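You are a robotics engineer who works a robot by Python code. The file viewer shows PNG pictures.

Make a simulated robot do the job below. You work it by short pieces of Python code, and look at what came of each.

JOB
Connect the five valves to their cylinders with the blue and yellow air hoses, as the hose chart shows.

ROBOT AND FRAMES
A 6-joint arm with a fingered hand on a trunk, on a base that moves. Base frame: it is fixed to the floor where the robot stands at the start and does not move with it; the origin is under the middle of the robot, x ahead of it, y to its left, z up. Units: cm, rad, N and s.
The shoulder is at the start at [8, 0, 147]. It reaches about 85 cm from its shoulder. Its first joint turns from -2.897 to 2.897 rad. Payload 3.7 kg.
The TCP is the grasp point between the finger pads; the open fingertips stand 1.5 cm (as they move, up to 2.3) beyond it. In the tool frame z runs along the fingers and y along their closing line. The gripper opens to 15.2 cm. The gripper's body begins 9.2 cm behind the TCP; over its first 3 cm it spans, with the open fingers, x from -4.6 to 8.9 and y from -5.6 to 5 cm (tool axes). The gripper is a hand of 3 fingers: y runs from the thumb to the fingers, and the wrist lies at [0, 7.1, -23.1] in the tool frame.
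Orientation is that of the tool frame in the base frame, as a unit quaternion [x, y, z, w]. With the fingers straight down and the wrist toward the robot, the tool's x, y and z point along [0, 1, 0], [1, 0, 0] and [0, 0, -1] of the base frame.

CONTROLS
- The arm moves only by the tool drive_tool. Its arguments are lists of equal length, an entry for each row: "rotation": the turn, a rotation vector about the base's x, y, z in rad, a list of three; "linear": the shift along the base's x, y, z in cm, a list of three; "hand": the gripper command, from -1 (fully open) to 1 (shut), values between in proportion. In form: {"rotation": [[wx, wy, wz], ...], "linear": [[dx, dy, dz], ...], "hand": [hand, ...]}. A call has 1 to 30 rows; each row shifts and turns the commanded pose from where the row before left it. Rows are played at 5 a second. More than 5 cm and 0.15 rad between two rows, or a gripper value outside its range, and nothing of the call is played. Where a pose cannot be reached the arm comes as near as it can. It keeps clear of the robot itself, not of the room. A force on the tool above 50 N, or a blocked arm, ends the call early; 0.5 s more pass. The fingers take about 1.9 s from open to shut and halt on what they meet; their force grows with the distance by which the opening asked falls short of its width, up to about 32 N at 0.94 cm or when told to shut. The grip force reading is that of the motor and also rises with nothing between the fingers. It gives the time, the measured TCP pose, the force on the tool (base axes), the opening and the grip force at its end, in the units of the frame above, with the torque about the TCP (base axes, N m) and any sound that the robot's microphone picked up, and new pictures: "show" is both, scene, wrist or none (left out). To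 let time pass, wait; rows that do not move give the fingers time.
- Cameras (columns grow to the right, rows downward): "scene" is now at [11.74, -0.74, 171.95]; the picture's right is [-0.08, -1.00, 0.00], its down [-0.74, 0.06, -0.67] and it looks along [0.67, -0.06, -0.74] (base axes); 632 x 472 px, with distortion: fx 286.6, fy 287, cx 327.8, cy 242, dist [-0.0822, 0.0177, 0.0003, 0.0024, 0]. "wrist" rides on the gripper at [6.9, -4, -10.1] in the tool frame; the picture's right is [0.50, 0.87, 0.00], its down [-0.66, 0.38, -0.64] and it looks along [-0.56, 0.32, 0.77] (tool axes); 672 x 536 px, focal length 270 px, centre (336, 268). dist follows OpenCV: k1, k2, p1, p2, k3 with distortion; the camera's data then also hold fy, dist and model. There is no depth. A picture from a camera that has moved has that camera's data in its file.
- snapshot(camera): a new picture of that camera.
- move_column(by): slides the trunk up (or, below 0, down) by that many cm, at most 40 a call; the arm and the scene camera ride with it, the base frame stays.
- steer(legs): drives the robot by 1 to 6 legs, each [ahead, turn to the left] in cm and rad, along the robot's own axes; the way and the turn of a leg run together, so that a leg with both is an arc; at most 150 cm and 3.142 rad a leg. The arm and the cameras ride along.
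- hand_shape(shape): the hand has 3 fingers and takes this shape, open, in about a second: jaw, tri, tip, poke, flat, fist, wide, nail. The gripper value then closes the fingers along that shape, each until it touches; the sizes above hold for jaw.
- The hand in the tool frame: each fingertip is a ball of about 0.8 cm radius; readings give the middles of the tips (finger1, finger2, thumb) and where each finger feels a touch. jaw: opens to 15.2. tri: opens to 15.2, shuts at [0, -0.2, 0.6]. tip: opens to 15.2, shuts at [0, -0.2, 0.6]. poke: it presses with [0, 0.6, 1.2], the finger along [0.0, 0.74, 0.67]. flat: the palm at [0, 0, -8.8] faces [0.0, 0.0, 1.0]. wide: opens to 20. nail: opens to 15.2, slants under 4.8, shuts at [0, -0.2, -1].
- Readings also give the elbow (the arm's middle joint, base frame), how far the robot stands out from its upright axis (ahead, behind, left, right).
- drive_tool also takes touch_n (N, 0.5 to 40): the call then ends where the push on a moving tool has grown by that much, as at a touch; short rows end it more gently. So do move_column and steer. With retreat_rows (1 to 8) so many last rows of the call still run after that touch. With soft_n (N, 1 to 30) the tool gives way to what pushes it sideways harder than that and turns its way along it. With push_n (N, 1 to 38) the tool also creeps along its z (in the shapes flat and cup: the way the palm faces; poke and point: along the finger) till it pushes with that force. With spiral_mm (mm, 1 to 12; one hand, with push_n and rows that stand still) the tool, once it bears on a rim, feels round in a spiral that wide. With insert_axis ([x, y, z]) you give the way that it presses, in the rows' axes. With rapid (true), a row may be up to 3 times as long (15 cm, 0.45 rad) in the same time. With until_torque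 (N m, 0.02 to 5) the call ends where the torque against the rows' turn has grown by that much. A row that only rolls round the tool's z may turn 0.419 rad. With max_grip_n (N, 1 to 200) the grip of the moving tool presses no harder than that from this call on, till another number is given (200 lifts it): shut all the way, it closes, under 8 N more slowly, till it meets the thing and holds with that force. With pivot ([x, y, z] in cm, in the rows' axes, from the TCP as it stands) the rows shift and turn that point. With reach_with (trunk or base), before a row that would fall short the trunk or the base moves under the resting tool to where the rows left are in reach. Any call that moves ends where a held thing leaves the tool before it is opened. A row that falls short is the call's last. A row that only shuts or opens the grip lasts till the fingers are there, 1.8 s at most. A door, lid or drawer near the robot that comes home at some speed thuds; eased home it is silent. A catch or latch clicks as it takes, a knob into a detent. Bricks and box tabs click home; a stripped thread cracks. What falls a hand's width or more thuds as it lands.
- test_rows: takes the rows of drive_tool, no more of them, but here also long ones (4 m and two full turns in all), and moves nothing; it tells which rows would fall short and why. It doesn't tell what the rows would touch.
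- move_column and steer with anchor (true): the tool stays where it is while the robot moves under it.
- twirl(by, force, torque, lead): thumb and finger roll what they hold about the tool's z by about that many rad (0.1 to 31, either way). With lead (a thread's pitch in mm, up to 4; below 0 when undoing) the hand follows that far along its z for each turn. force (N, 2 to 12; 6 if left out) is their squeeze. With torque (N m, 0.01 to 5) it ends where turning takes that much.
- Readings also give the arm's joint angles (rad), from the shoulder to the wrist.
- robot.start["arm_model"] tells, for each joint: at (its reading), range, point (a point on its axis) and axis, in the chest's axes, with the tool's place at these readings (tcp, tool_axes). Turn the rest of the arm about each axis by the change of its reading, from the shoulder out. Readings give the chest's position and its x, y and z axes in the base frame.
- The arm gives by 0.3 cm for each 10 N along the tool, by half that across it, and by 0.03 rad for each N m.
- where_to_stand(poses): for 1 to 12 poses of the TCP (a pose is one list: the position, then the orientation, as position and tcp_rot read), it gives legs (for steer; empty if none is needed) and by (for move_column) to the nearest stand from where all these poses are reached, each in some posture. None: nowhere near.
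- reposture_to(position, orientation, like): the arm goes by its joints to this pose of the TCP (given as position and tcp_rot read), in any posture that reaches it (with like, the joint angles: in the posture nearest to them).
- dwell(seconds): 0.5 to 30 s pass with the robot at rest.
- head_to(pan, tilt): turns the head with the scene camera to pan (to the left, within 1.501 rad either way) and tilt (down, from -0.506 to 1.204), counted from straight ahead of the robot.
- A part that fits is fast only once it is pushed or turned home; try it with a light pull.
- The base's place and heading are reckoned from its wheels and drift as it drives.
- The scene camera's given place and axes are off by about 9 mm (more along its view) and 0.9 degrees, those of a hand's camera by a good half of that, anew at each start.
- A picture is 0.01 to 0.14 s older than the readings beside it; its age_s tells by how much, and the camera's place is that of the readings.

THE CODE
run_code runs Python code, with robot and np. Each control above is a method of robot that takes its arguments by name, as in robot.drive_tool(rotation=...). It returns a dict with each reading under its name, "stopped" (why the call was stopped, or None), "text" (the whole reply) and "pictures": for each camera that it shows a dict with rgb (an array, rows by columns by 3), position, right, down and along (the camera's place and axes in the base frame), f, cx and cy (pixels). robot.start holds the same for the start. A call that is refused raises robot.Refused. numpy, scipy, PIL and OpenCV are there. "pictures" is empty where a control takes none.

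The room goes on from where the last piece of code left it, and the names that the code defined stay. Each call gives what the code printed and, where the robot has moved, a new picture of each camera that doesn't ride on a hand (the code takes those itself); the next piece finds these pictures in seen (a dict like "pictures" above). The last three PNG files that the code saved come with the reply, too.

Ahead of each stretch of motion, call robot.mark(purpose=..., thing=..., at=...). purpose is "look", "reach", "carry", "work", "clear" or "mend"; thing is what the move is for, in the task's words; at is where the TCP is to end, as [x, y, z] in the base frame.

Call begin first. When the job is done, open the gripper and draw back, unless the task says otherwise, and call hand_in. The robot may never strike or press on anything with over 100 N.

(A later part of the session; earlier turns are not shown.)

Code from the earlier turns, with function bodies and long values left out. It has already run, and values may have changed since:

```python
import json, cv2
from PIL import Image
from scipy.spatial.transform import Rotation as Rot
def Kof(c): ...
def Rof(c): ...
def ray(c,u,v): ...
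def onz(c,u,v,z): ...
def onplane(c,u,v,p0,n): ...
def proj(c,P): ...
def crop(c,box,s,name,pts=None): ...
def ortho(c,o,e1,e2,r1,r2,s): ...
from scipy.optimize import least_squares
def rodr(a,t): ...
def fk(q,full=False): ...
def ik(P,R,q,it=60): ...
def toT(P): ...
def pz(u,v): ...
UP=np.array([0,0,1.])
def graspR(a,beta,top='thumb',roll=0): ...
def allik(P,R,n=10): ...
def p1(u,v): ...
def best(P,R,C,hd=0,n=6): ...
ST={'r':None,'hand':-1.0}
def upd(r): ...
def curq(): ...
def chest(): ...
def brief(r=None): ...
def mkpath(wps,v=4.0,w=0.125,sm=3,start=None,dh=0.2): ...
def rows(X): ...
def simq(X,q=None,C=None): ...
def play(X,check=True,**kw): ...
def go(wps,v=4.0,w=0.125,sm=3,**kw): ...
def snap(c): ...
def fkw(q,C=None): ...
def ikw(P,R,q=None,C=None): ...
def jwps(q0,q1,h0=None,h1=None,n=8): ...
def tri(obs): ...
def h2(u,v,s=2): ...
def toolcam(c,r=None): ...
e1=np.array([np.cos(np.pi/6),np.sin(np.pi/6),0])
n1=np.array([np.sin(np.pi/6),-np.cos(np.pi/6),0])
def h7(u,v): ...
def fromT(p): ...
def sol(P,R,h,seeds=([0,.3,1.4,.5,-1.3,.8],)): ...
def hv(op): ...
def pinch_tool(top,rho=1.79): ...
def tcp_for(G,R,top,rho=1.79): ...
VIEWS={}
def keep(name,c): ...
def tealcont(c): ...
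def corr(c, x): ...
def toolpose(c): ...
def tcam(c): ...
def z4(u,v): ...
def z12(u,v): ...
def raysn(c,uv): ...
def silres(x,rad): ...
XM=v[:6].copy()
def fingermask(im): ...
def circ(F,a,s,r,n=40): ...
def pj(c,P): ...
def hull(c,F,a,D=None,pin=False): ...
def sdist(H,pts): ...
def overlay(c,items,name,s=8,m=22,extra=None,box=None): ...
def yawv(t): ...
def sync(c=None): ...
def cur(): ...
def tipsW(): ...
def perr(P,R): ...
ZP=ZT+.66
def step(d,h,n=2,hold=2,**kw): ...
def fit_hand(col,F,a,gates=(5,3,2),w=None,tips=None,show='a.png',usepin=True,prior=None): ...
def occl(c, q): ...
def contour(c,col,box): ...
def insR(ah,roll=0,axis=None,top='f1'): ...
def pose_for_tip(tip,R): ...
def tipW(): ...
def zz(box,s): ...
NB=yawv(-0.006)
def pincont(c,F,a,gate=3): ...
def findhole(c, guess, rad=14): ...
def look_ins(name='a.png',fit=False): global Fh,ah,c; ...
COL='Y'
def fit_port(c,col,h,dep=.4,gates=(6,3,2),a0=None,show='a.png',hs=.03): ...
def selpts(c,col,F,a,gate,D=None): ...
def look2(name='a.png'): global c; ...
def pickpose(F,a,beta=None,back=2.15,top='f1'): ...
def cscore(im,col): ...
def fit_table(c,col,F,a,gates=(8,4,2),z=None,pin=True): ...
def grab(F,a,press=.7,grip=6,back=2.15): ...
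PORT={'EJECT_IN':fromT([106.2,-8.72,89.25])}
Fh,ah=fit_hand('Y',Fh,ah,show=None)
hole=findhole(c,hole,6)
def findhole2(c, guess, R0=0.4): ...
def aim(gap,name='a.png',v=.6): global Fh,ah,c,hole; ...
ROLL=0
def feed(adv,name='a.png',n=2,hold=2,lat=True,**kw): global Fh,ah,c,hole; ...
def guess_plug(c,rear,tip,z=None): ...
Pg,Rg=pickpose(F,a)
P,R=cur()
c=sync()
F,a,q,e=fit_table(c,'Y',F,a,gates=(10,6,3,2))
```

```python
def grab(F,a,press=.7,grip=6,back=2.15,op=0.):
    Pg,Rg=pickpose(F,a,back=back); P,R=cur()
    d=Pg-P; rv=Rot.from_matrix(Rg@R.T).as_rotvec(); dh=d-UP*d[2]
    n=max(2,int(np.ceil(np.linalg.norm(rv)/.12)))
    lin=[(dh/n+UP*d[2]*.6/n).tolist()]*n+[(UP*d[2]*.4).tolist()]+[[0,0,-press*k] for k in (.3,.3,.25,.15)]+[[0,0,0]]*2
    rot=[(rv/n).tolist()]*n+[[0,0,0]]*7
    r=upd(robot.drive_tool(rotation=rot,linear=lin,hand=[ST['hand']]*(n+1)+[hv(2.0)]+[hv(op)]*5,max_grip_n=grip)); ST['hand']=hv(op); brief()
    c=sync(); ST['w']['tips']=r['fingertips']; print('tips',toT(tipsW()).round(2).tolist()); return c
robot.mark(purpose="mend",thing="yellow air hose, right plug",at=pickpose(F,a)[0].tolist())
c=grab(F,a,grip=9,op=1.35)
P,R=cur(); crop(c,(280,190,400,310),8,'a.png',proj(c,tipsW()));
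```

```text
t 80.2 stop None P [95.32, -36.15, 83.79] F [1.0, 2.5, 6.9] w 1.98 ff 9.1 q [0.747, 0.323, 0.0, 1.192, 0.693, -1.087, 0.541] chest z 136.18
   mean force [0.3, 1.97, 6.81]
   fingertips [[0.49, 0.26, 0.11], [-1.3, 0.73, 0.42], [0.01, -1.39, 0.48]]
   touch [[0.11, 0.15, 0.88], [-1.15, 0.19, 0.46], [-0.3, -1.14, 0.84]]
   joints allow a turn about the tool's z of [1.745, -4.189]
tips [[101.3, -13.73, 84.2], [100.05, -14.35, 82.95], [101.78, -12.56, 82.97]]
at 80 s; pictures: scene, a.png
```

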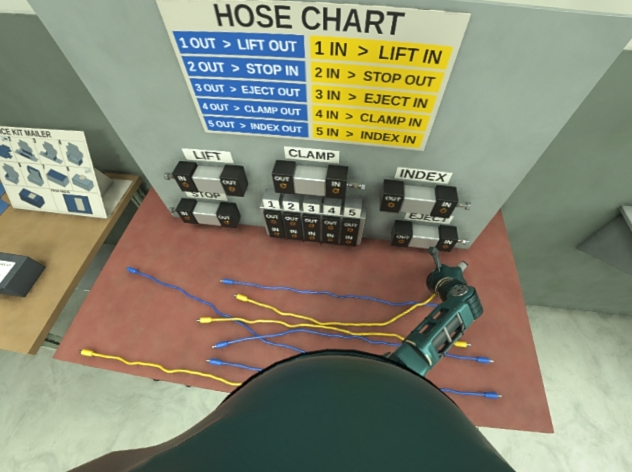

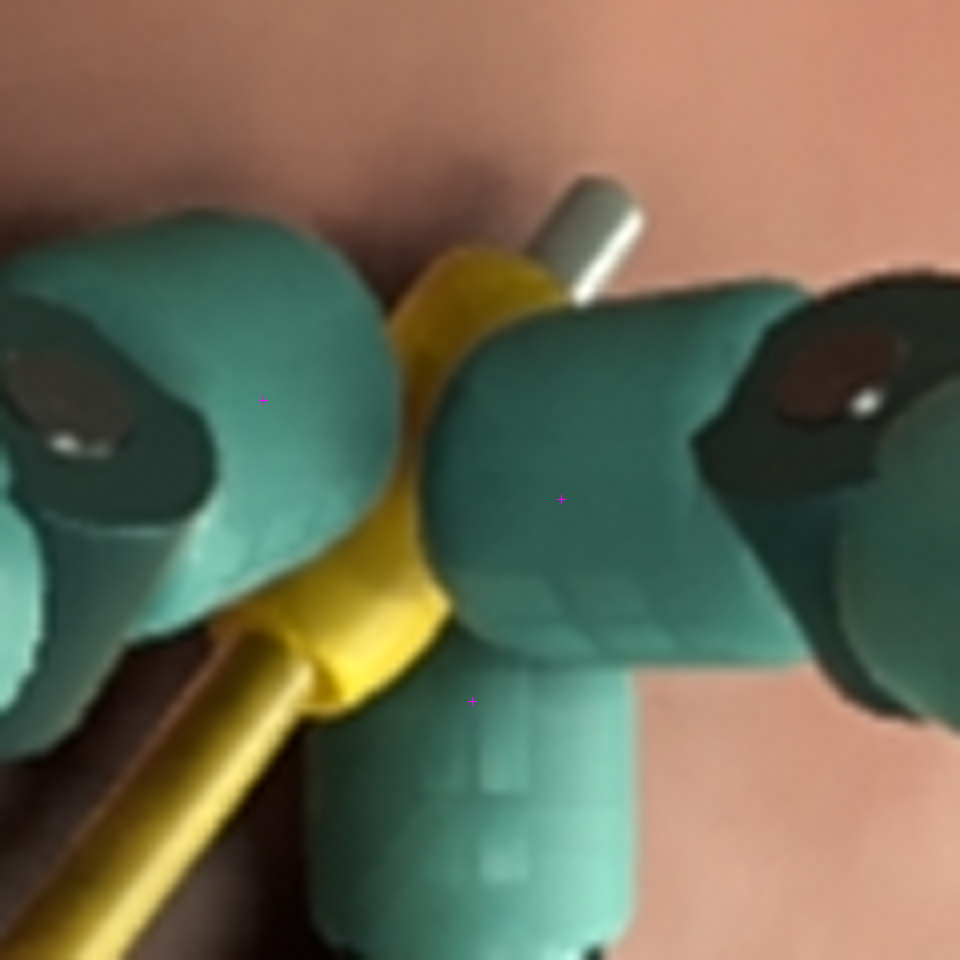

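```python
Fh,ah=fit_hand('Y',R.T@(F-P),R.T@a,show=None)
hole=PORT['EJECT_IN']
Ri=insR(ah); Pi=pose_for_tip(hole-1.0*NB,Ri); P,R=cur()
robot.mark(purpose="carry",thing="yellow air hose to EJECT IN",at=pose_for_tip(hole+1.3*NB,Ri).tolist())
X=mkpath([(P+1.5*UP,R,None,.7),(Pi-2*NB,Ri,None,2.5),(Pi,Ri,None,1.2)],w=.11,start=(P-.2*UP,R))
r=play(X); brief(); c=sync(); print(perr(Pi,Ri))
Fh,ah=fit_hand('Y',Fh,ah,show=None)
hole=findhole2(c,hole,.6); P,R=cur(); print(toT(hole),toT(tipW()-hole),toT(R@ah))
overlay(c,[(P+R@Fh,R@ah)],'a.png',10,box=(300,180,400,290),extra=[circ(hole,NB,0,.31)]);
```

```text
inhand F [0.19 0.19 2.27] a [0.48 0.3  0.83] tilt 34.3 beta 55.7 d [1.46 1.27 1.26] back [1.62 2.07 2.04] n 35 30 rms 0.36
t 83.1 stop None P [97.19, -31.68, 90.02] F [-0.1, 0.0, -0.2] w 1.87 ff 4.0 q [0.873, 0.52, 0.0, 1.093, 0.801, -1.754, -0.04] chest z 136.09
   fingertips [[0.88, 0.49, 0.3], [-1.34, 0.81, 0.48], [-0.04, -1.57, 0.5]]
   touch [None, [-1.13, 0.22, 0.63], [-0.4, -1.12, 0.61]]
   joints allow a turn about the tool's z of [2.793, -2.967]
(array([-0.17, -0.04, -0.23]), array([-0.11,  0.18, -0.07]))
inhand F [0.25 0.3  2.36] a [0.5  0.35 0.79] tilt 37.4 beta 52.7 d [1.76 1.37 1.37] back [1.25 2.1  2.27] n 66 23 rms 0.33
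[106.2   -8.82  89.23] [-1.04 -0.04 -0.13] [ 1.   -0.04  0.05]
at 83 s; pictures: scene, a.png
```

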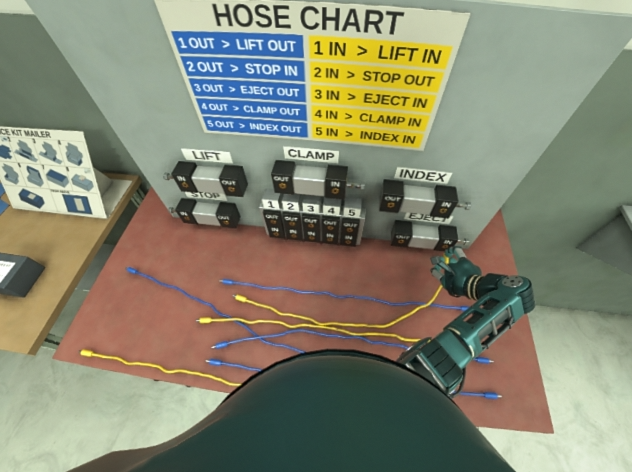

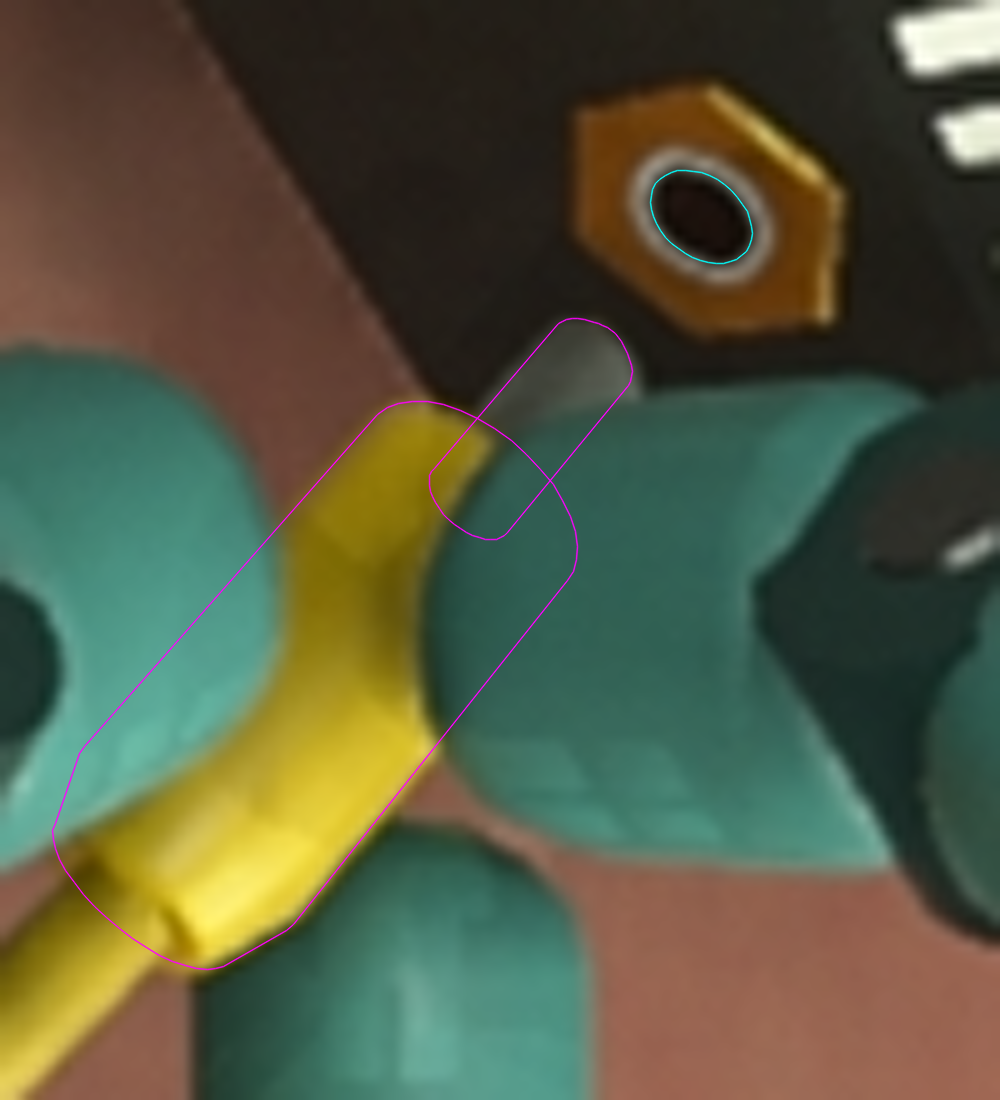

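```python
def fit_hand(col,F,a,gates=(5,3,2),w=None,tips=None,show='a.png',usepin=True,prior=None):
    c=corr(tcam(w or ST['w']),XM); tips=np.array(ST['r']['fingertips']) if tips is None else tips
    tch=ST['r'].get('touch',[None]*3); wt=np.array([t is not None for t in tch],float)*[.5,1,1]
    u=np.cross(a,[0,0,1.]);u/=np.linalg.norm(u);w_=np.cross(a,u)
    un=lambda v:(v[:3],(a+v[3]*u+v[4]*w_)/np.linalg.norm(a+v[3]*u+v[4]*w_))
    v=np.r_[F,0,0]
    for g in gates:
        q=selpts(c,col,*un(v),g); qp=pincont(c,*un(v),min(g,3)) if usepin else np.zeros((0,2))
        def res(v):
            F_,a_=un(v); d=np.linalg.norm(np.cross(tips-F_,a_),axis=1)
            return np.r_[sdist(hull(c,F_,a_)[1],q)*.6,sdist(hull(c,F_,a_,pin=True)[1],qp)*.8,(d[1]-d[2])/.06,wt*(d-1.36)/.15,(F_-F)/(prior or .5),v[3:]/((prior or .5)*.3)]
        s=least_squares(res,v,loss='soft_l1',f_scale=.7); v=s.x
    F_,a_=un(v); ST['nfit']=len(q)
    print('inhand F',F_,'a',a_,'beta',(90-np.degrees(np.arctan2(a_@e1,a_[2]))).round(1),'lat',np.degrees(a_@n1).round(1),'d',np.linalg.norm(np.cross(tips-F_,a_),axis=1),'back',(F_-tips)@a_,'n',len(q),len(qp),'rms',np.sqrt(np.mean(s.fun[:len(q)+len(qp)]**2)).round(2) if len(q) else None)
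    if show: overlay(c,[(F_,a_,np.r_[q,qp])],show,10,18)
    return F_,a_
def aim(gap,name='a.png',v=.6):
    global hole,c,Fh,ah
    Ri=insR(ah,ROLL); r=go([(pose_for_tip(hole-gap*NB,Ri),Ri,None)],v=v,sm=1); c=sync()
    Fh,ah=fit_hand(COL,Fh,ah,show=None,prior=.15)
    hole=findhole2(c,hole); P,R=cur(); print('hole',toT(hole),'tip-hole',toT(tipW()-hole),'axis',toT(R@ah),'F',r['force'],'ff',r['finger_force'])
    overlay(c,[(P+R@Fh,R@ah)],name,10,box=(300,180,400,290),extra=[circ(hole,NB,0,.31)])
def feed(adv,name='a.png',n=2,hold=2,lat=True,extra=np.zeros(3),**kw):
    global hole,c,Fh,ah
    e=hole-tipW(); e=((e-NB*(e@NB)) if lat else np.zeros(3))+extra
    lin=([e.tolist()] if np.any(e) else [])+[(adv/n*NB).tolist()]*n+[[0,0,0]]*hold
    r=upd(robot.drive_tool(rotation=[[0,0,0]]*len(lin),linear=lin,hand=[ST['hand']]*len(lin),**kw)); brief(); c=sync()
    Fh,ah=fit_hand(COL,Fh,ah,show=None,prior=.15,usepin=False)
    hole=findhole2(c,hole,.25); P,R=cur(); print('hole',toT(hole),'tip-hole',toT(tipW()-hole),'axis',toT(R@ah),'F',toT(np.array(r.get('mean force',r['force']))))
    overlay(c,[(P+R@Fh,R@ah)],name,10,box=(300,180,400,290),extra=[circ(hole,NB,0,.31)])
Fh,ah=fit_hand('Y',Fh,ah,show=None)
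robot.mark(purpose="work",thing="push the yellow plug into EJECT IN",at=pose_for_tip(hole+1.3*NB,Ri).tolist())
aim(.2)
```

```text
inhand F [0.24 0.3  2.37] a [0.5  0.35 0.79] beta 52.6 lat -3.0 d [1.77 1.37 1.38] back [1.26 2.11 2.28] n 66 23 rms 0.31
inhand F [0.27 0.33 2.31] a [0.52 0.37 0.77] beta 50.4 lat -3.3 d [1.75 1.37 1.38] back [1.17 2.08 2.25] n 72 18 rms 0.31
hole [106.2   -8.82  89.15] tip-hole [-0.16 -0.18  0.02] axis [ 1.   -0.01  0.04] F [-0.2, 0.2, -0.2] ff 4.6
at 84 s; pictures: scene, a.png
```

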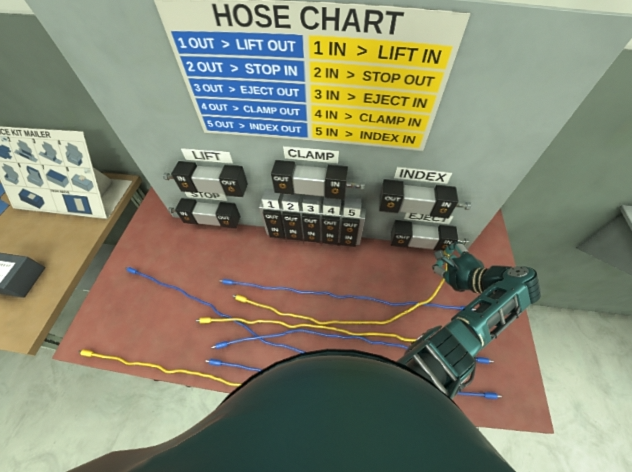

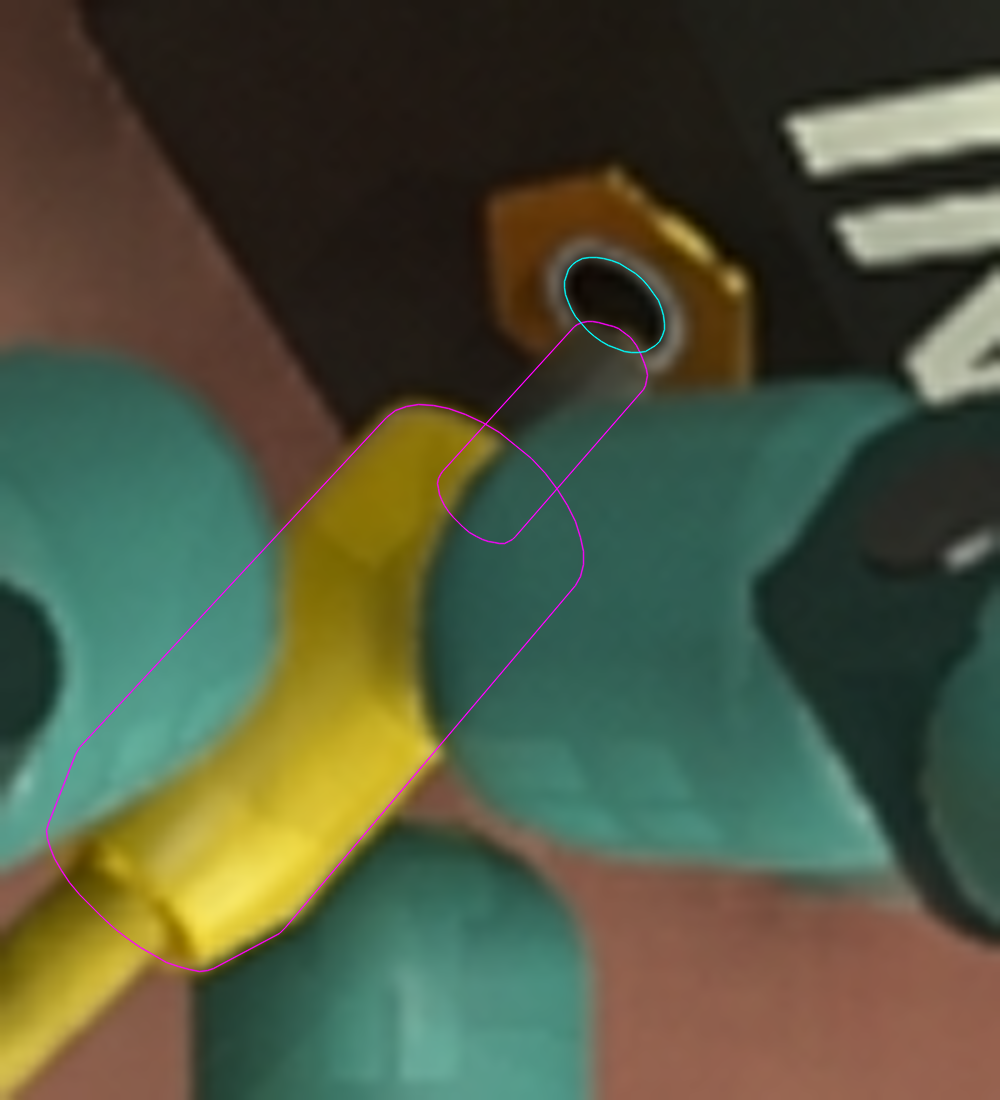

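```python
feed(.2,n=1,hold=0)
```

```text
t 84.7 stop None P [98.29, -31.93, 90.36] F [0.4, -0.2, -0.7] w 1.87 ff 4.1 q [0.852, 0.6, 0.0, 0.981, 0.784, -1.775, -0.033] chest z 136.09
   fingertips [[0.88, 0.49, 0.3], [-1.34, 0.81, 0.48], [-0.04, -1.57, 0.5]]
   touch [None, [-1.07, 0.13, 0.69], [-0.55, -1.1, 0.63]]
   joints allow a turn about the tool's z of [2.793, -2.967]
inhand F [0.26 0.41 2.35] a [0.5  0.4  0.77] beta 50.6 lat -5.3 d [1.75 1.37 1.37] back [1.24 2.08 2.36] n 69 0 rms 0.22
hole [106.2   -8.82  89.12] tip-hole [ 0.02 -0.05  0.04] axis [ 1.   -0.05  0.03] F [ 0.44 -0.1  -0.7 ]
at 85 s; pictures: scene, a.png
```

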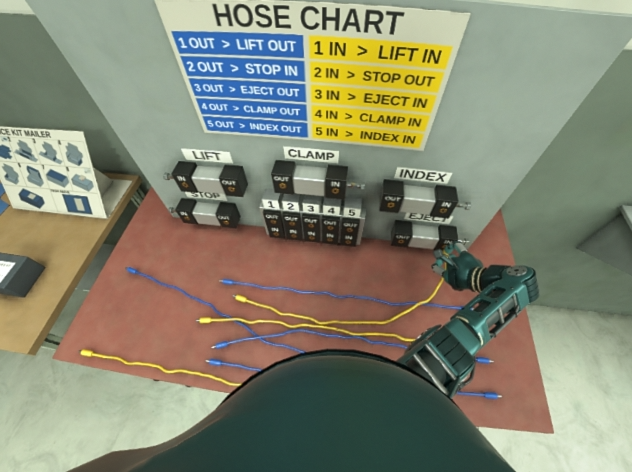

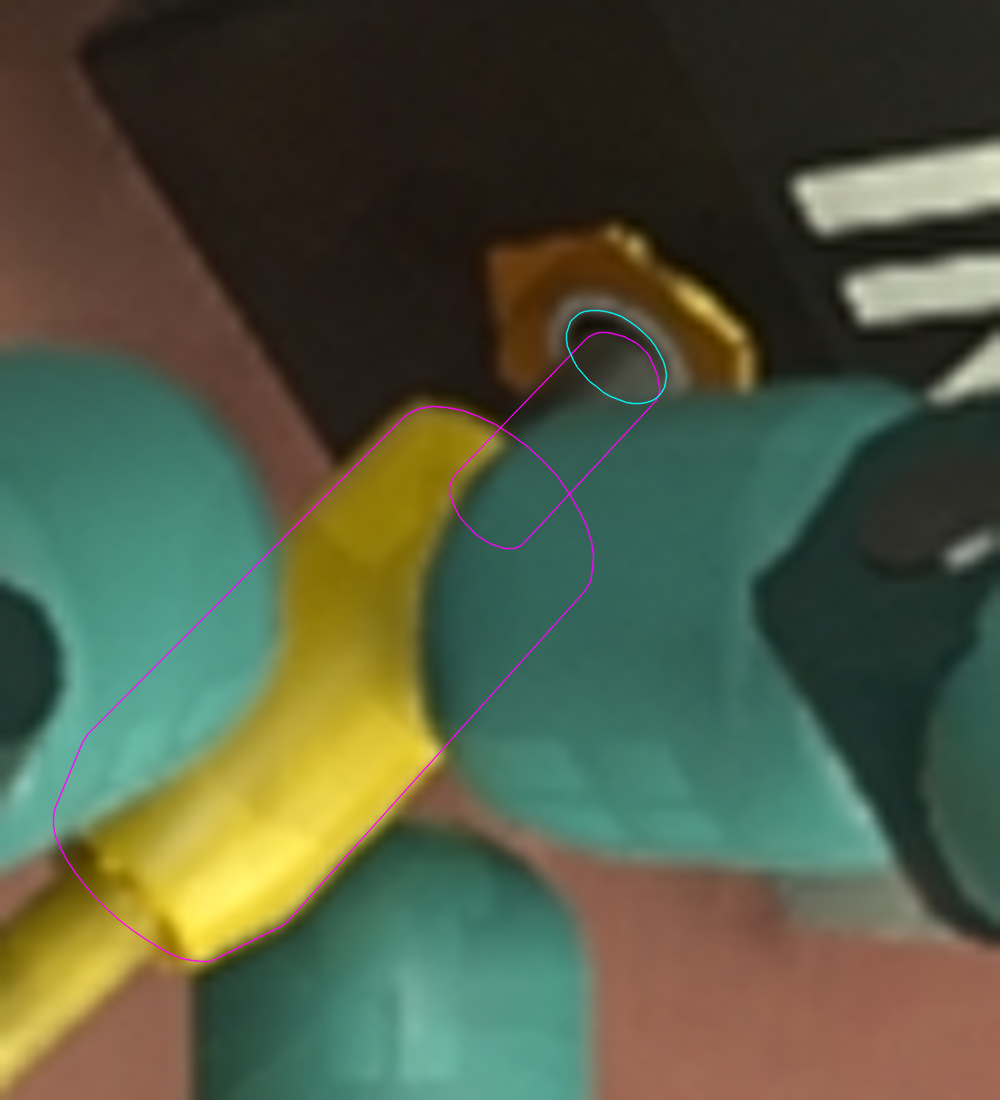

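```python
feed(.3,n=2,hold=2)
```

```text
t 86.2 stop None P [98.41, -31.92, 90.22] F [-1.0, 0.4, -0.1] w 1.85 ff 4.3 q [0.848, 0.604, 0.0, 0.972, 0.782, -1.77, -0.033] chest z 136.09
   mean force [-1.1, 0.6, -0.09]
   fingertips [[0.88, 0.49, 0.3], [-1.27, 0.72, 0.49], [-0.04, -1.63, 0.54]]
   touch [None, [-1.03, 0.11, 0.73], [-0.48, -1.09, 0.7]]
   joints allow a turn about the tool's z of [2.793, -2.967]
inhand F [0.24 0.32 2.25] a [0.5  0.4  0.77] beta 50.5 lat -5.7 d [1.73 1.33 1.34] back [1.11 1.94 2.23] n 73 0 rms 0.24
hole [106.2   -8.67  89.37] tip-hole [ 0.25 -0.05 -0.17] axis [ 1.   -0.06  0.04] F [-1.21  0.33 -0.09]
at 86 s; pictures: scene, a.png
```

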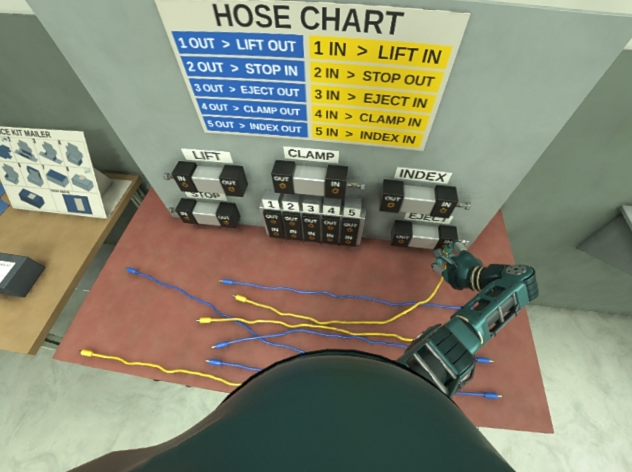

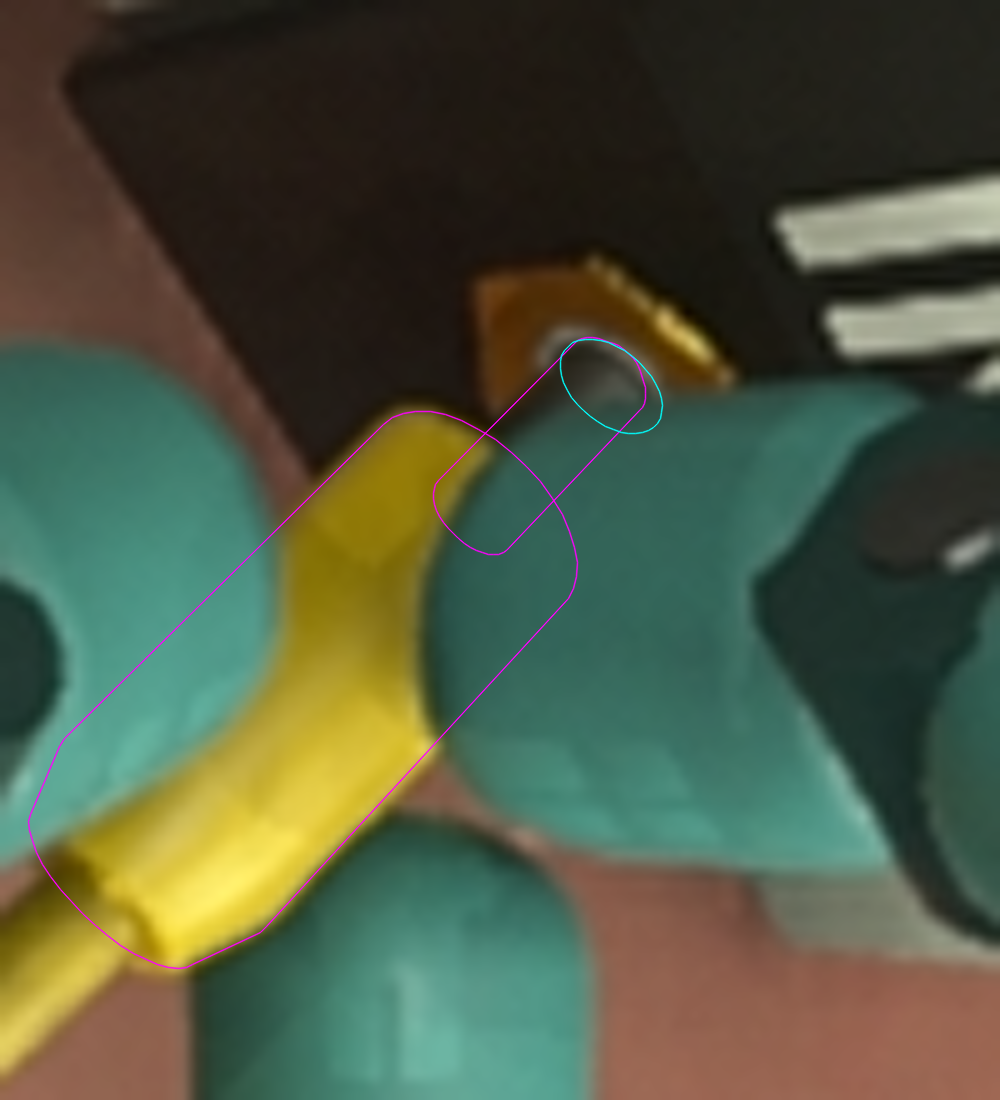

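```python
def port_tpl(c,h,R0=2.2,s=20):
    u=np.cross(UP,NB); g=np.arange(-R0,R0+1e-6,1/s); A,B=np.meshgrid(g,g)
    uv=pj(c,(h+A[...,None]*(-u)+B[...,None]*(-UP)).reshape(-1,3)).reshape(A.shape+(2,)).astype(np.float32)
    im=cv2.remap(c['rgb'],uv[...,0],uv[...,1],cv2.INTER_LINEAR)
    a=im.astype(int); bad=((a[...,1]-a[...,0]>8)&(a[...,2]-a[...,0]>4))|(cscore(im,'B')>1)|((cscore(im,'Y')>1.35)&(a.sum(2)>200))
    bad=cv2.dilate(cv2.morphologyEx(bad.astype(np.uint8),cv2.MORPH_OPEN,np.ones((5,5),np.uint8)),np.ones((7,7),np.uint8))>0
    return im,~bad,uv
def hexfit(c,guess,R0=.5):
    # outline of the brass nut's face plus its light ring, where not covered
    u=np.cross(UP,NB); s=20; im,ok,uv=port_tpl(c,guess,1.9,s); a=im.astype(float)
    if ST['hand']>.75:
        P_,R_=cur()
        for k in (True,False): ok&=sdist(hull(c,P_+R_@Fh,R_@ah,pin=k)[1],uv.reshape(-1,2)).reshape(ok.shape)>1.5
    br=np.clip(((a[...,0]-a[...,2])/(a.sum(2)+60)-.08)/.15,0,1)*(a[...,0]>a[...,1])
    ring=np.clip((a[...,2]-35)/50,0,1)
    g=np.arange(-1.9,1.9+1e-6,1/s); A,B=np.meshgrid(g,g)
    d=(c['position']-guess); par=np.array([-(d@u),-(d@UP)])/abs(d@NB)*HEX['h']
    def hexd(x,y):
        an=HEX['ang']+np.arange(6)*np.pi/3; return (x[...,None]*np.cos(an)+y[...,None]*np.sin(an)).max(-1)
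    def cost(v):
        x,y=A-v[0],B-v[1]; r_=np.hypot(x,y); hd=np.minimum(hexd(x,y),hexd(x-par[0],y-par[1]))
        m=np.clip((HEX['ap']-hd)/.1+.5,0,1)*np.clip((r_-.45)/.1+.5,0,1); mr=np.clip((.45-r_)/.1+.5,0,1)*np.clip((r_-.31)/.1+.5,0,1)
        return (((br-m)**2*(np.hypot(A,B)<1.6)+1.0*(mr*(1-2*ring))*(r_<.55))*ok).sum()
    v=np.zeros(2)
    for R1,st in ((R0,.1),(.08,.02)):
        gg=np.arange(-R1,R1+1e-6,st); v=min((v+[i,j] for i in gg for j in gg),key=cost)
    ST['rect']=(im,br*ok,v)
    return guess-u*v[0]-UP*v[1]
HEX=dict(ap=.78,ang=0.,h=.12)
c10=corr(VIEWS['W10'][0],XM); im_,ok_,_=port_tpl(c10,findhole(c10,PORT['EJECT_IN'],4),1.5,100)
cv2.drawMarker(im_,(150,150),(0,255,255),cv2.MARKER_CROSS,300,1); Image.fromarray(cv2.resize(im_,None,fx=3,fy=3)).save('b.png')
feed(.3,n=2,hold=2,lat=False)
```

```text
t 87.5 stop None P [98.69, -32.07, 90.19] F [-3.1, 0.9, 0.0] w 1.59 ff 8.4 q [0.843, 0.614, 0.0, 0.956, 0.782, -1.765, -0.033] chest z 136.2
   mean force [-3.41, 1.44, -0.4]
   fingertips [[0.33, 0.24, -0.08], [-1.07, 0.74, 0.4], [0.06, -1.39, 0.5]]
   touch [[0.08, 0.11, 0.81], [-1.02, 0.05, 0.59], [-0.39, -0.94, 0.56]]
   joints allow a turn about the tool's z of [2.793, -2.967]
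inhand F [0.05 0.25 2.22] a [0.51 0.42 0.75] beta 48.9 lat -6.0 d [1.69 1.34 1.33] back [1.59 1.74 1.97] n 44 0 rms 0.22
hole [106.2   -8.78  89.38] tip-hole [ 0.26 -0.1  -0.17] axis [ 1.   -0.06  0.06] F [-3.65  0.62 -0.4 ]
at 87 s; pictures: scene, b.png, a.png
```

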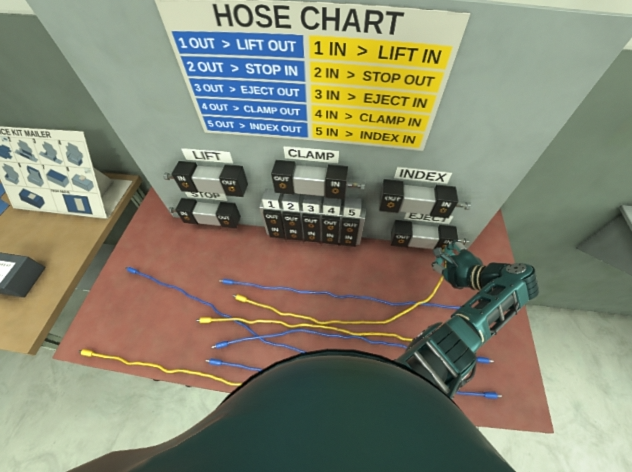

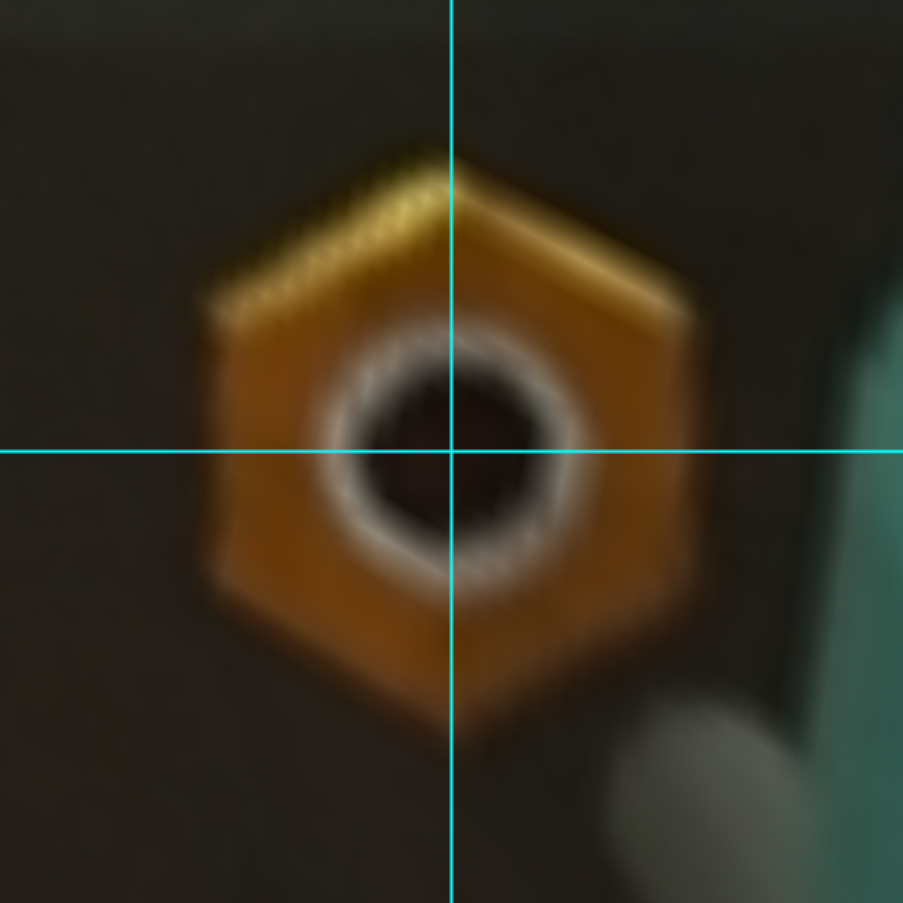

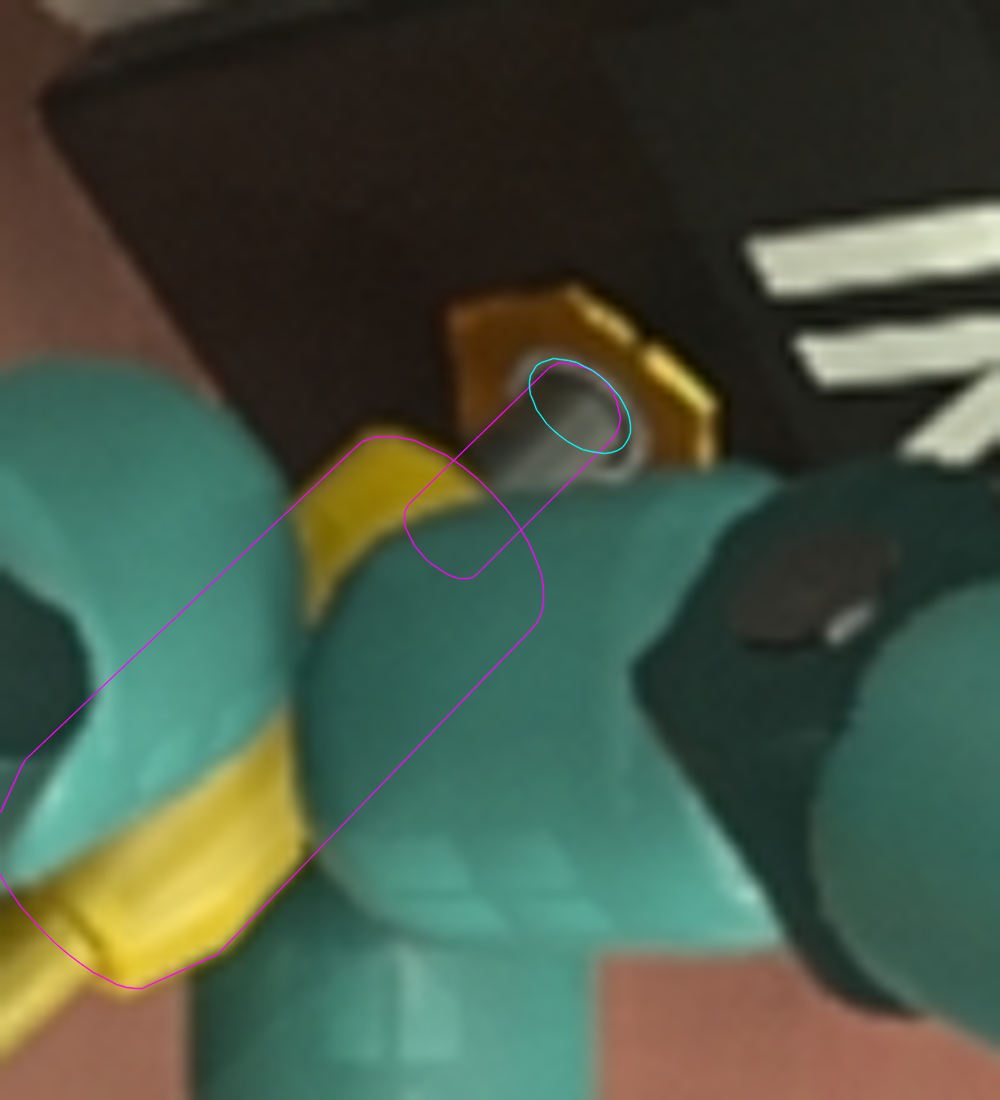

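```python
HEX.update(ap=.79,h=.08)
hole=hexfit(c,hole); print(toT(hole))
P,R=cur(); print('centre now',toT(P+.5*R[:,2]-hole))
R2=graspR(NB,np.radians(68),'f1'); ctr=hole+fromT([-3.0,.1,-.3]); P2=ctr-.5*R2[:,2]
robot.mark(purpose="work",thing="regrip the yellow plug at EJECT IN",at=P2.tolist())
ST['hand']=hv(3.6)
X=mkpath([(P2,R2,hv(3.6))],v=.5,w=.12,sm=1,start=(P+.12*NB,R)); X=np.r_[X[:1],X]
r=play(X); brief(); c=sync(); print(perr(P2,R2))
hole=hexfit(c,hole); print(toT(hole))
F,a,dep=fit_port(c,'Y',hole,.25,a0=NB+.1*UP,show='a.png'); P,R=cur(); print(toT(P+.5*R[:,2]-hole))
```

```text
[106.2   -8.82  89.34]
centre now [-2.51  0.11  0.71]
t 89.7 stop None P [98.14, -31.92, 89.06] F [-0.9, -0.5, 0.0] w 3.52 ff 0.0 q [0.902, 0.478, 0.0, 0.974, 0.946, -1.562, -0.283] chest z 136.07
   fingertips [[2.34, 1.23, 0.51], [-2.31, 1.27, 0.6], [-0.01, -2.61, 0.6]]
   joints allow a turn about the tool's z of [3.316, -2.793]
(array([-0.  ,  0.07, -0.29]), array([ 0.1 , -0.15, -0.27]))
[106.2   -8.69  89.18]
depth 0.18 yaw,pitch [-4.4 10.7] off [ 0.03 -0.01] n 159
[-3.    0.02 -0.43]
at 90 s; pictures: scene, a.png
```

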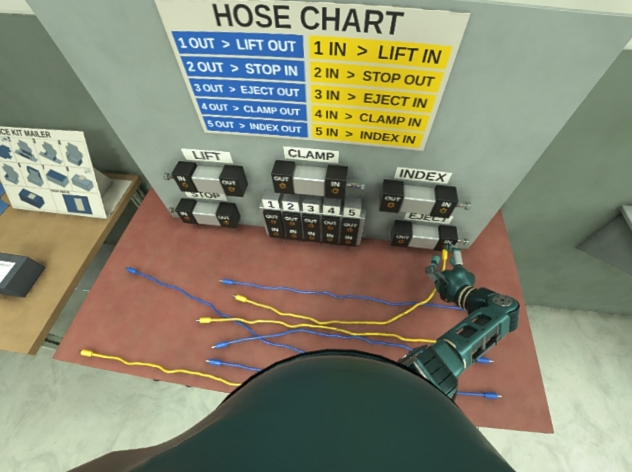

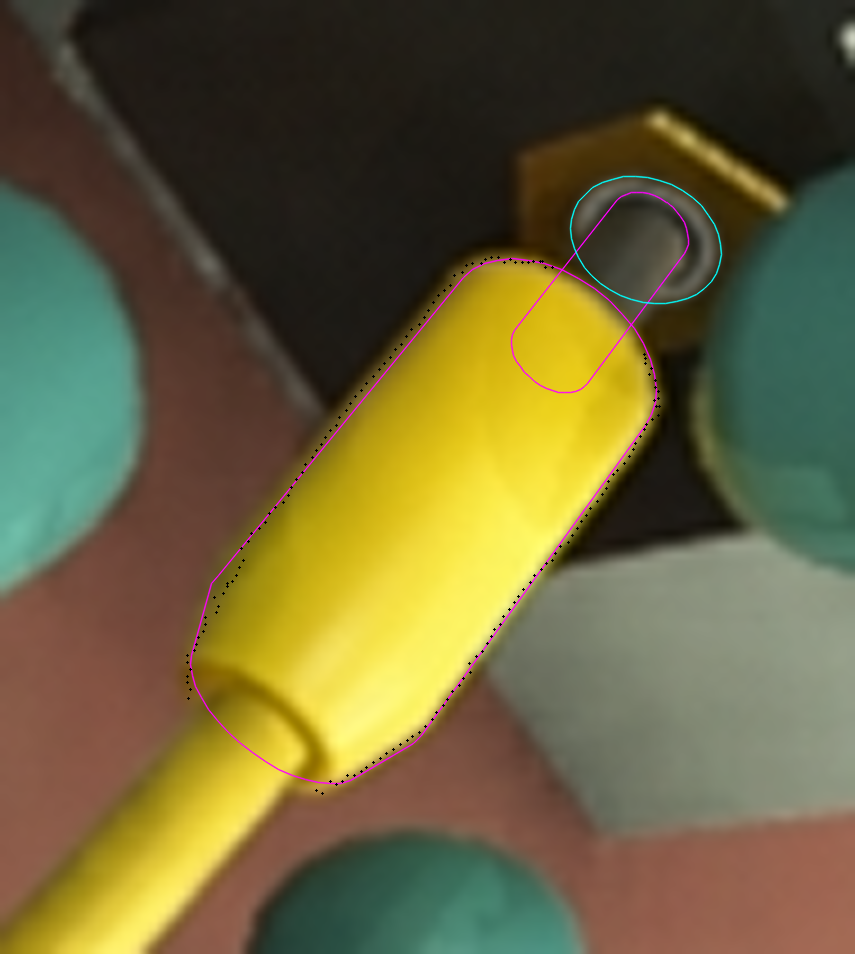

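```python
lin=[[0,0,0]]*3+[(.2*UP).tolist()]*2+[[0,0,0]]
r=upd(robot.drive_tool(rotation=[[0,0,0]]*6,linear=lin,hand=[1]*6,max_grip_n=20)); ST['hand']=1.; brief(); c=sync()
P,R=cur(); Fh,ah=fit_hand('Y',R.T@(hole-1.1*NB-P),R.T@NB,show=None,usepin=False)
hole=hexfit(c,hole); print('hole',toT(hole),'tip-hole',toT(tipW()-hole),'axis',toT(R@ah),'F',toT(np.array(r.get('mean force',r['force']))),'tips',toT(tipsW()-hole))
overlay(c,[(P+R@Fh,R@ah)],'a.png',10,box=(290,190,400,300),extra=[circ(hole,NB,0,.31)]);
```

```text
t 91.8 stop None P [98.22, -31.87, 89.71] F [0.6, 0.0, 2.3] w 1.34 ff 20.2 q [0.902, 0.473, 0.0, 1.002, 0.946, -1.574, -0.265] chest z 136.07
   fingertips [[1.07, 0.53, 0.65], [-1.05, 0.64, 0.48], [-0.03, -1.53, 0.46]]
   touch [[0.76, 0.43, 1.06], [-0.53, 0.15, 0.41], [-0.1, -1.01, 0.39]]
   joints allow a turn about the tool's z of [3.316, -2.793]
inhand F [0.49 0.22 2.19] a [0.32 0.24 0.92] beta 66.8 lat -2.6 d [1.21 1.28 1.28] back [1.16 1.96 2.17] n 64 0 rms 0.22
hole [106.2   -8.84  89.18] tip-hole [0.01 0.11 0.03] axis [ 1.   -0.06  0.02] F [0.58 0.14 2.3 ] tips [[-2.47  0.21  1.18]
 [-3.3  -0.93 -0.41]
 [-3.37  1.46 -0.59]]
at 92 s; pictures: scene, a.png
```

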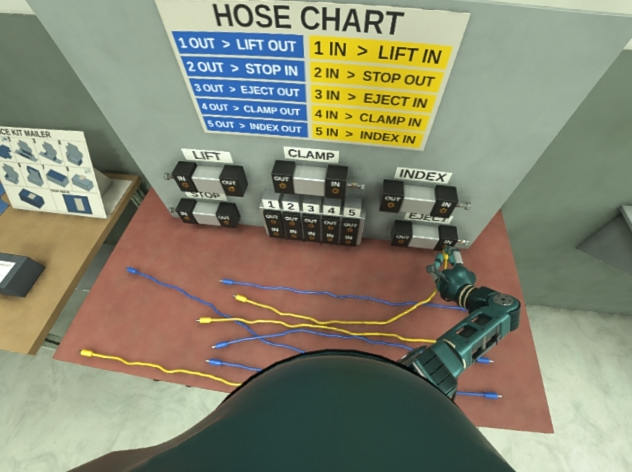

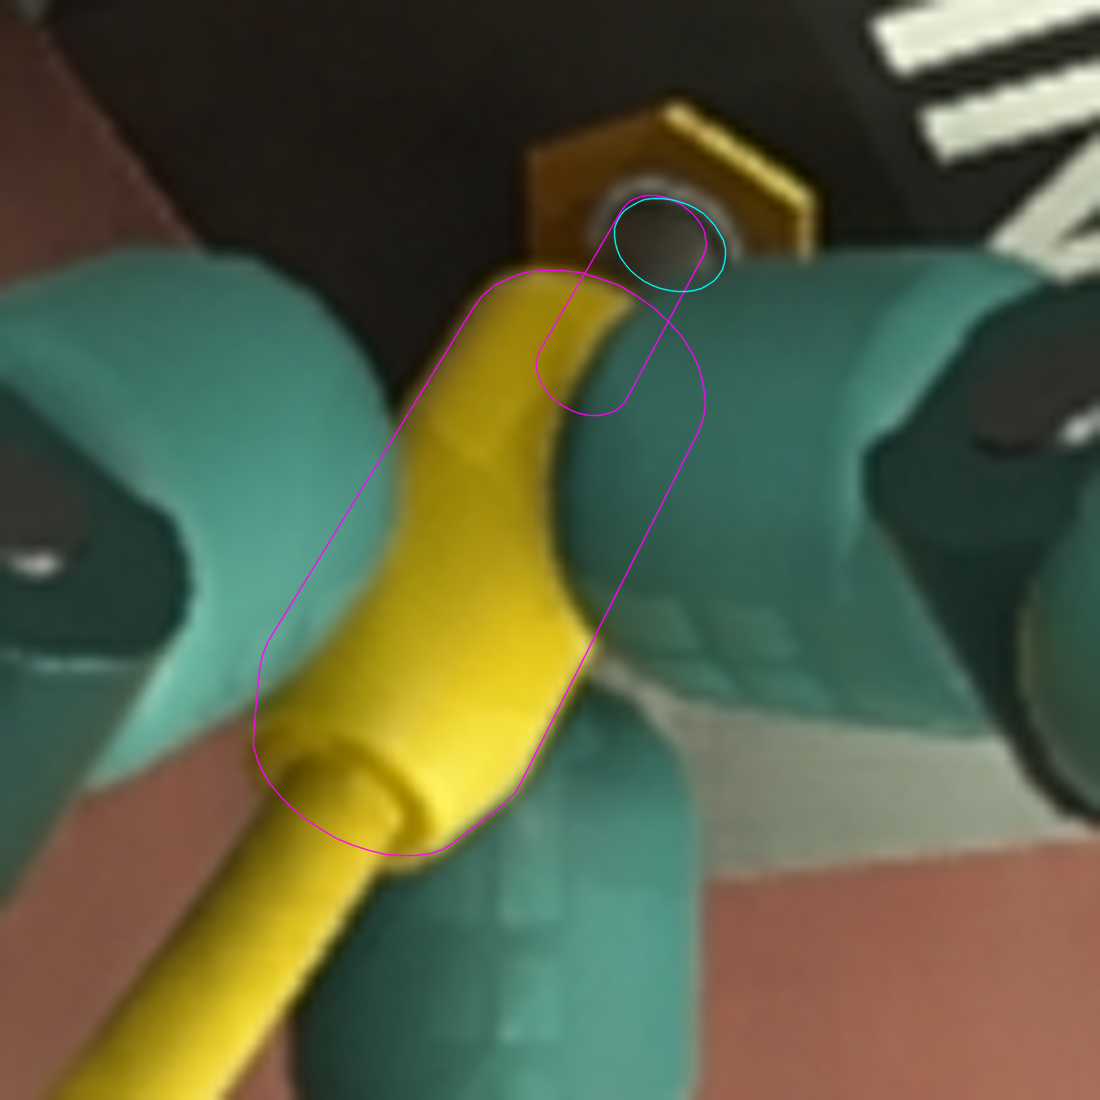

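```python
def feed(adv,name='a.png',n=2,hold=2,lat=True,extra=np.zeros(3),**kw):
    global hole,c,Fh,ah
    e=hole-tipW(); e=((e-NB*(e@NB)) if lat else np.zeros(3))+extra
    lin=([e.tolist()] if np.any(e) else [])+[(adv/n*NB).tolist()]*n+[[0,0,0]]*hold
    r=upd(robot.drive_tool(rotation=[[0,0,0]]*len(lin),linear=lin,hand=[ST['hand']]*len(lin),**kw)); brief(); return see(name)
def see(name='a.png',usepin=False):
    global hole,c,Fh,ah
    r=ST['r']; c=sync()
    Fh,ah=fit_hand(COL,Fh,ah,show=None,prior=.15,usepin=usepin)
    hole=hexfit(c,hole,.4); P,R=cur(); print('hole',toT(hole),'tip-hole',toT(tipW()-hole),'axis',toT(R@ah),'F',toT(np.array(r.get('mean force',r['force']))))
    overlay(c,[(P+R@Fh,R@ah)],name,9,box=(290,180,400,295),extra=[circ(hole,NB,0,.31)])
robot.mark(purpose="work",thing="push the yellow plug home in EJECT IN",at=(cur()[0]+1.3*NB).tolist())
feed(.7,n=3,hold=3,lat=False,extra=fromT([0,-.1,.08]))
```

```text
t 93.3 stop None P [98.68, -32.11, 89.61] F [-4.4, 2.2, 1.7] w 1.35 ff 20.2 q [0.892, 0.489, 0.0, 0.977, 0.946, -1.564, -0.265] chest z 136.16
   mean force [-4.7, 2.44, 2.42]
   fingertips [[1.07, 0.53, 0.65], [-1.05, 0.64, 0.48], [-0.03, -1.53, 0.46]]
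   touch [[0.79, 0.4, 1.09], [-0.59, 0.23, 0.38], [-0.03, -0.98, 0.4]]
   joints allow a turn about the tool's z of [3.316, -2.793]
inhand F [0.45 0.2  2.18] a [0.3  0.23 0.93] beta 68.2 lat -2.9 d [1.22 1.28 1.28] back [1.16 1.91 2.13] n 61 0 rms 0.26
hole [106.2   -8.74  89.28] tip-hole [ 0.42  0.04 -0.05] axis [ 1.   -0.06 -0.  ] F [-5.13  1.3   2.42]
at 93 s; pictures: scene, a.png
```

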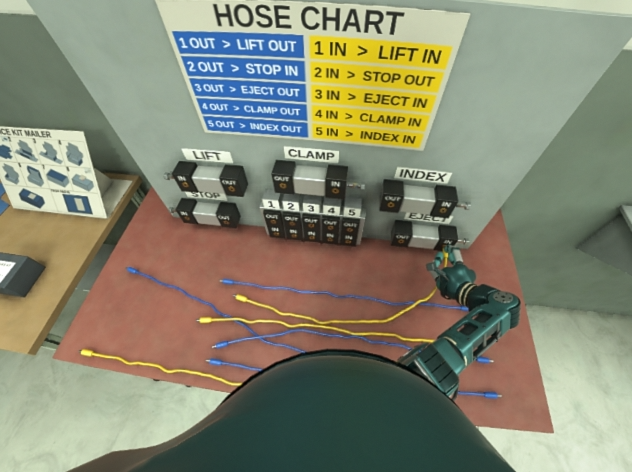

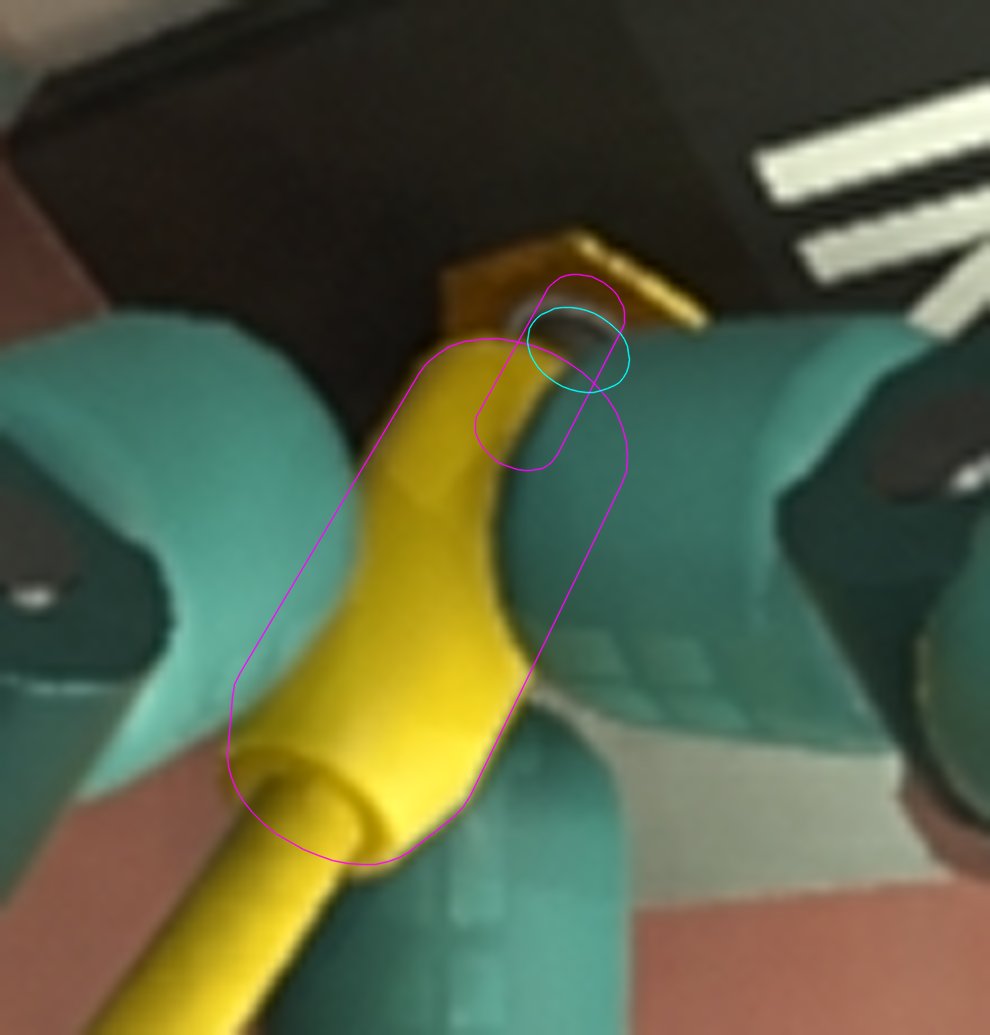

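```python
feed(.7,n=3,hold=3,lat=False,extra=fromT([0,.05,.1]))
```

```text
t 95.2 stop None P [98.91, -32.04, 89.7] F [-10.7, 3.4, 2.4] w 1.39 ff 19.6 q [0.885, 0.499, 0.0, 0.962, 0.944, -1.557, -0.262] chest z 136.25
   mean force [-11.17, 3.53, 2.11]
   fingertips [[0.99, 0.52, 0.46], [-1.05, 0.64, 0.48], [-0.03, -1.53, 0.46]]
   touch [[0.68, 0.47, 1.0], [-0.66, 0.16, 0.38], [-0.06, -1.06, 0.37]]
   joints allow a turn about the tool's z of [3.84, -4.014]
inhand F [0.42 0.18 2.15] a [0.29 0.22 0.93] beta 68.8 lat -2.7 d [1.24 1.27 1.28] back [1.33 1.88 2.08] n 58 0 rms 0.26
hole [106.2   -8.67  89.38] tip-hole [ 0.78 -0.03 -0.09] axis [ 1.   -0.06 -0.01] F [-11.68   0.89   2.11]
at 95 s; pictures: scene, a.png
```

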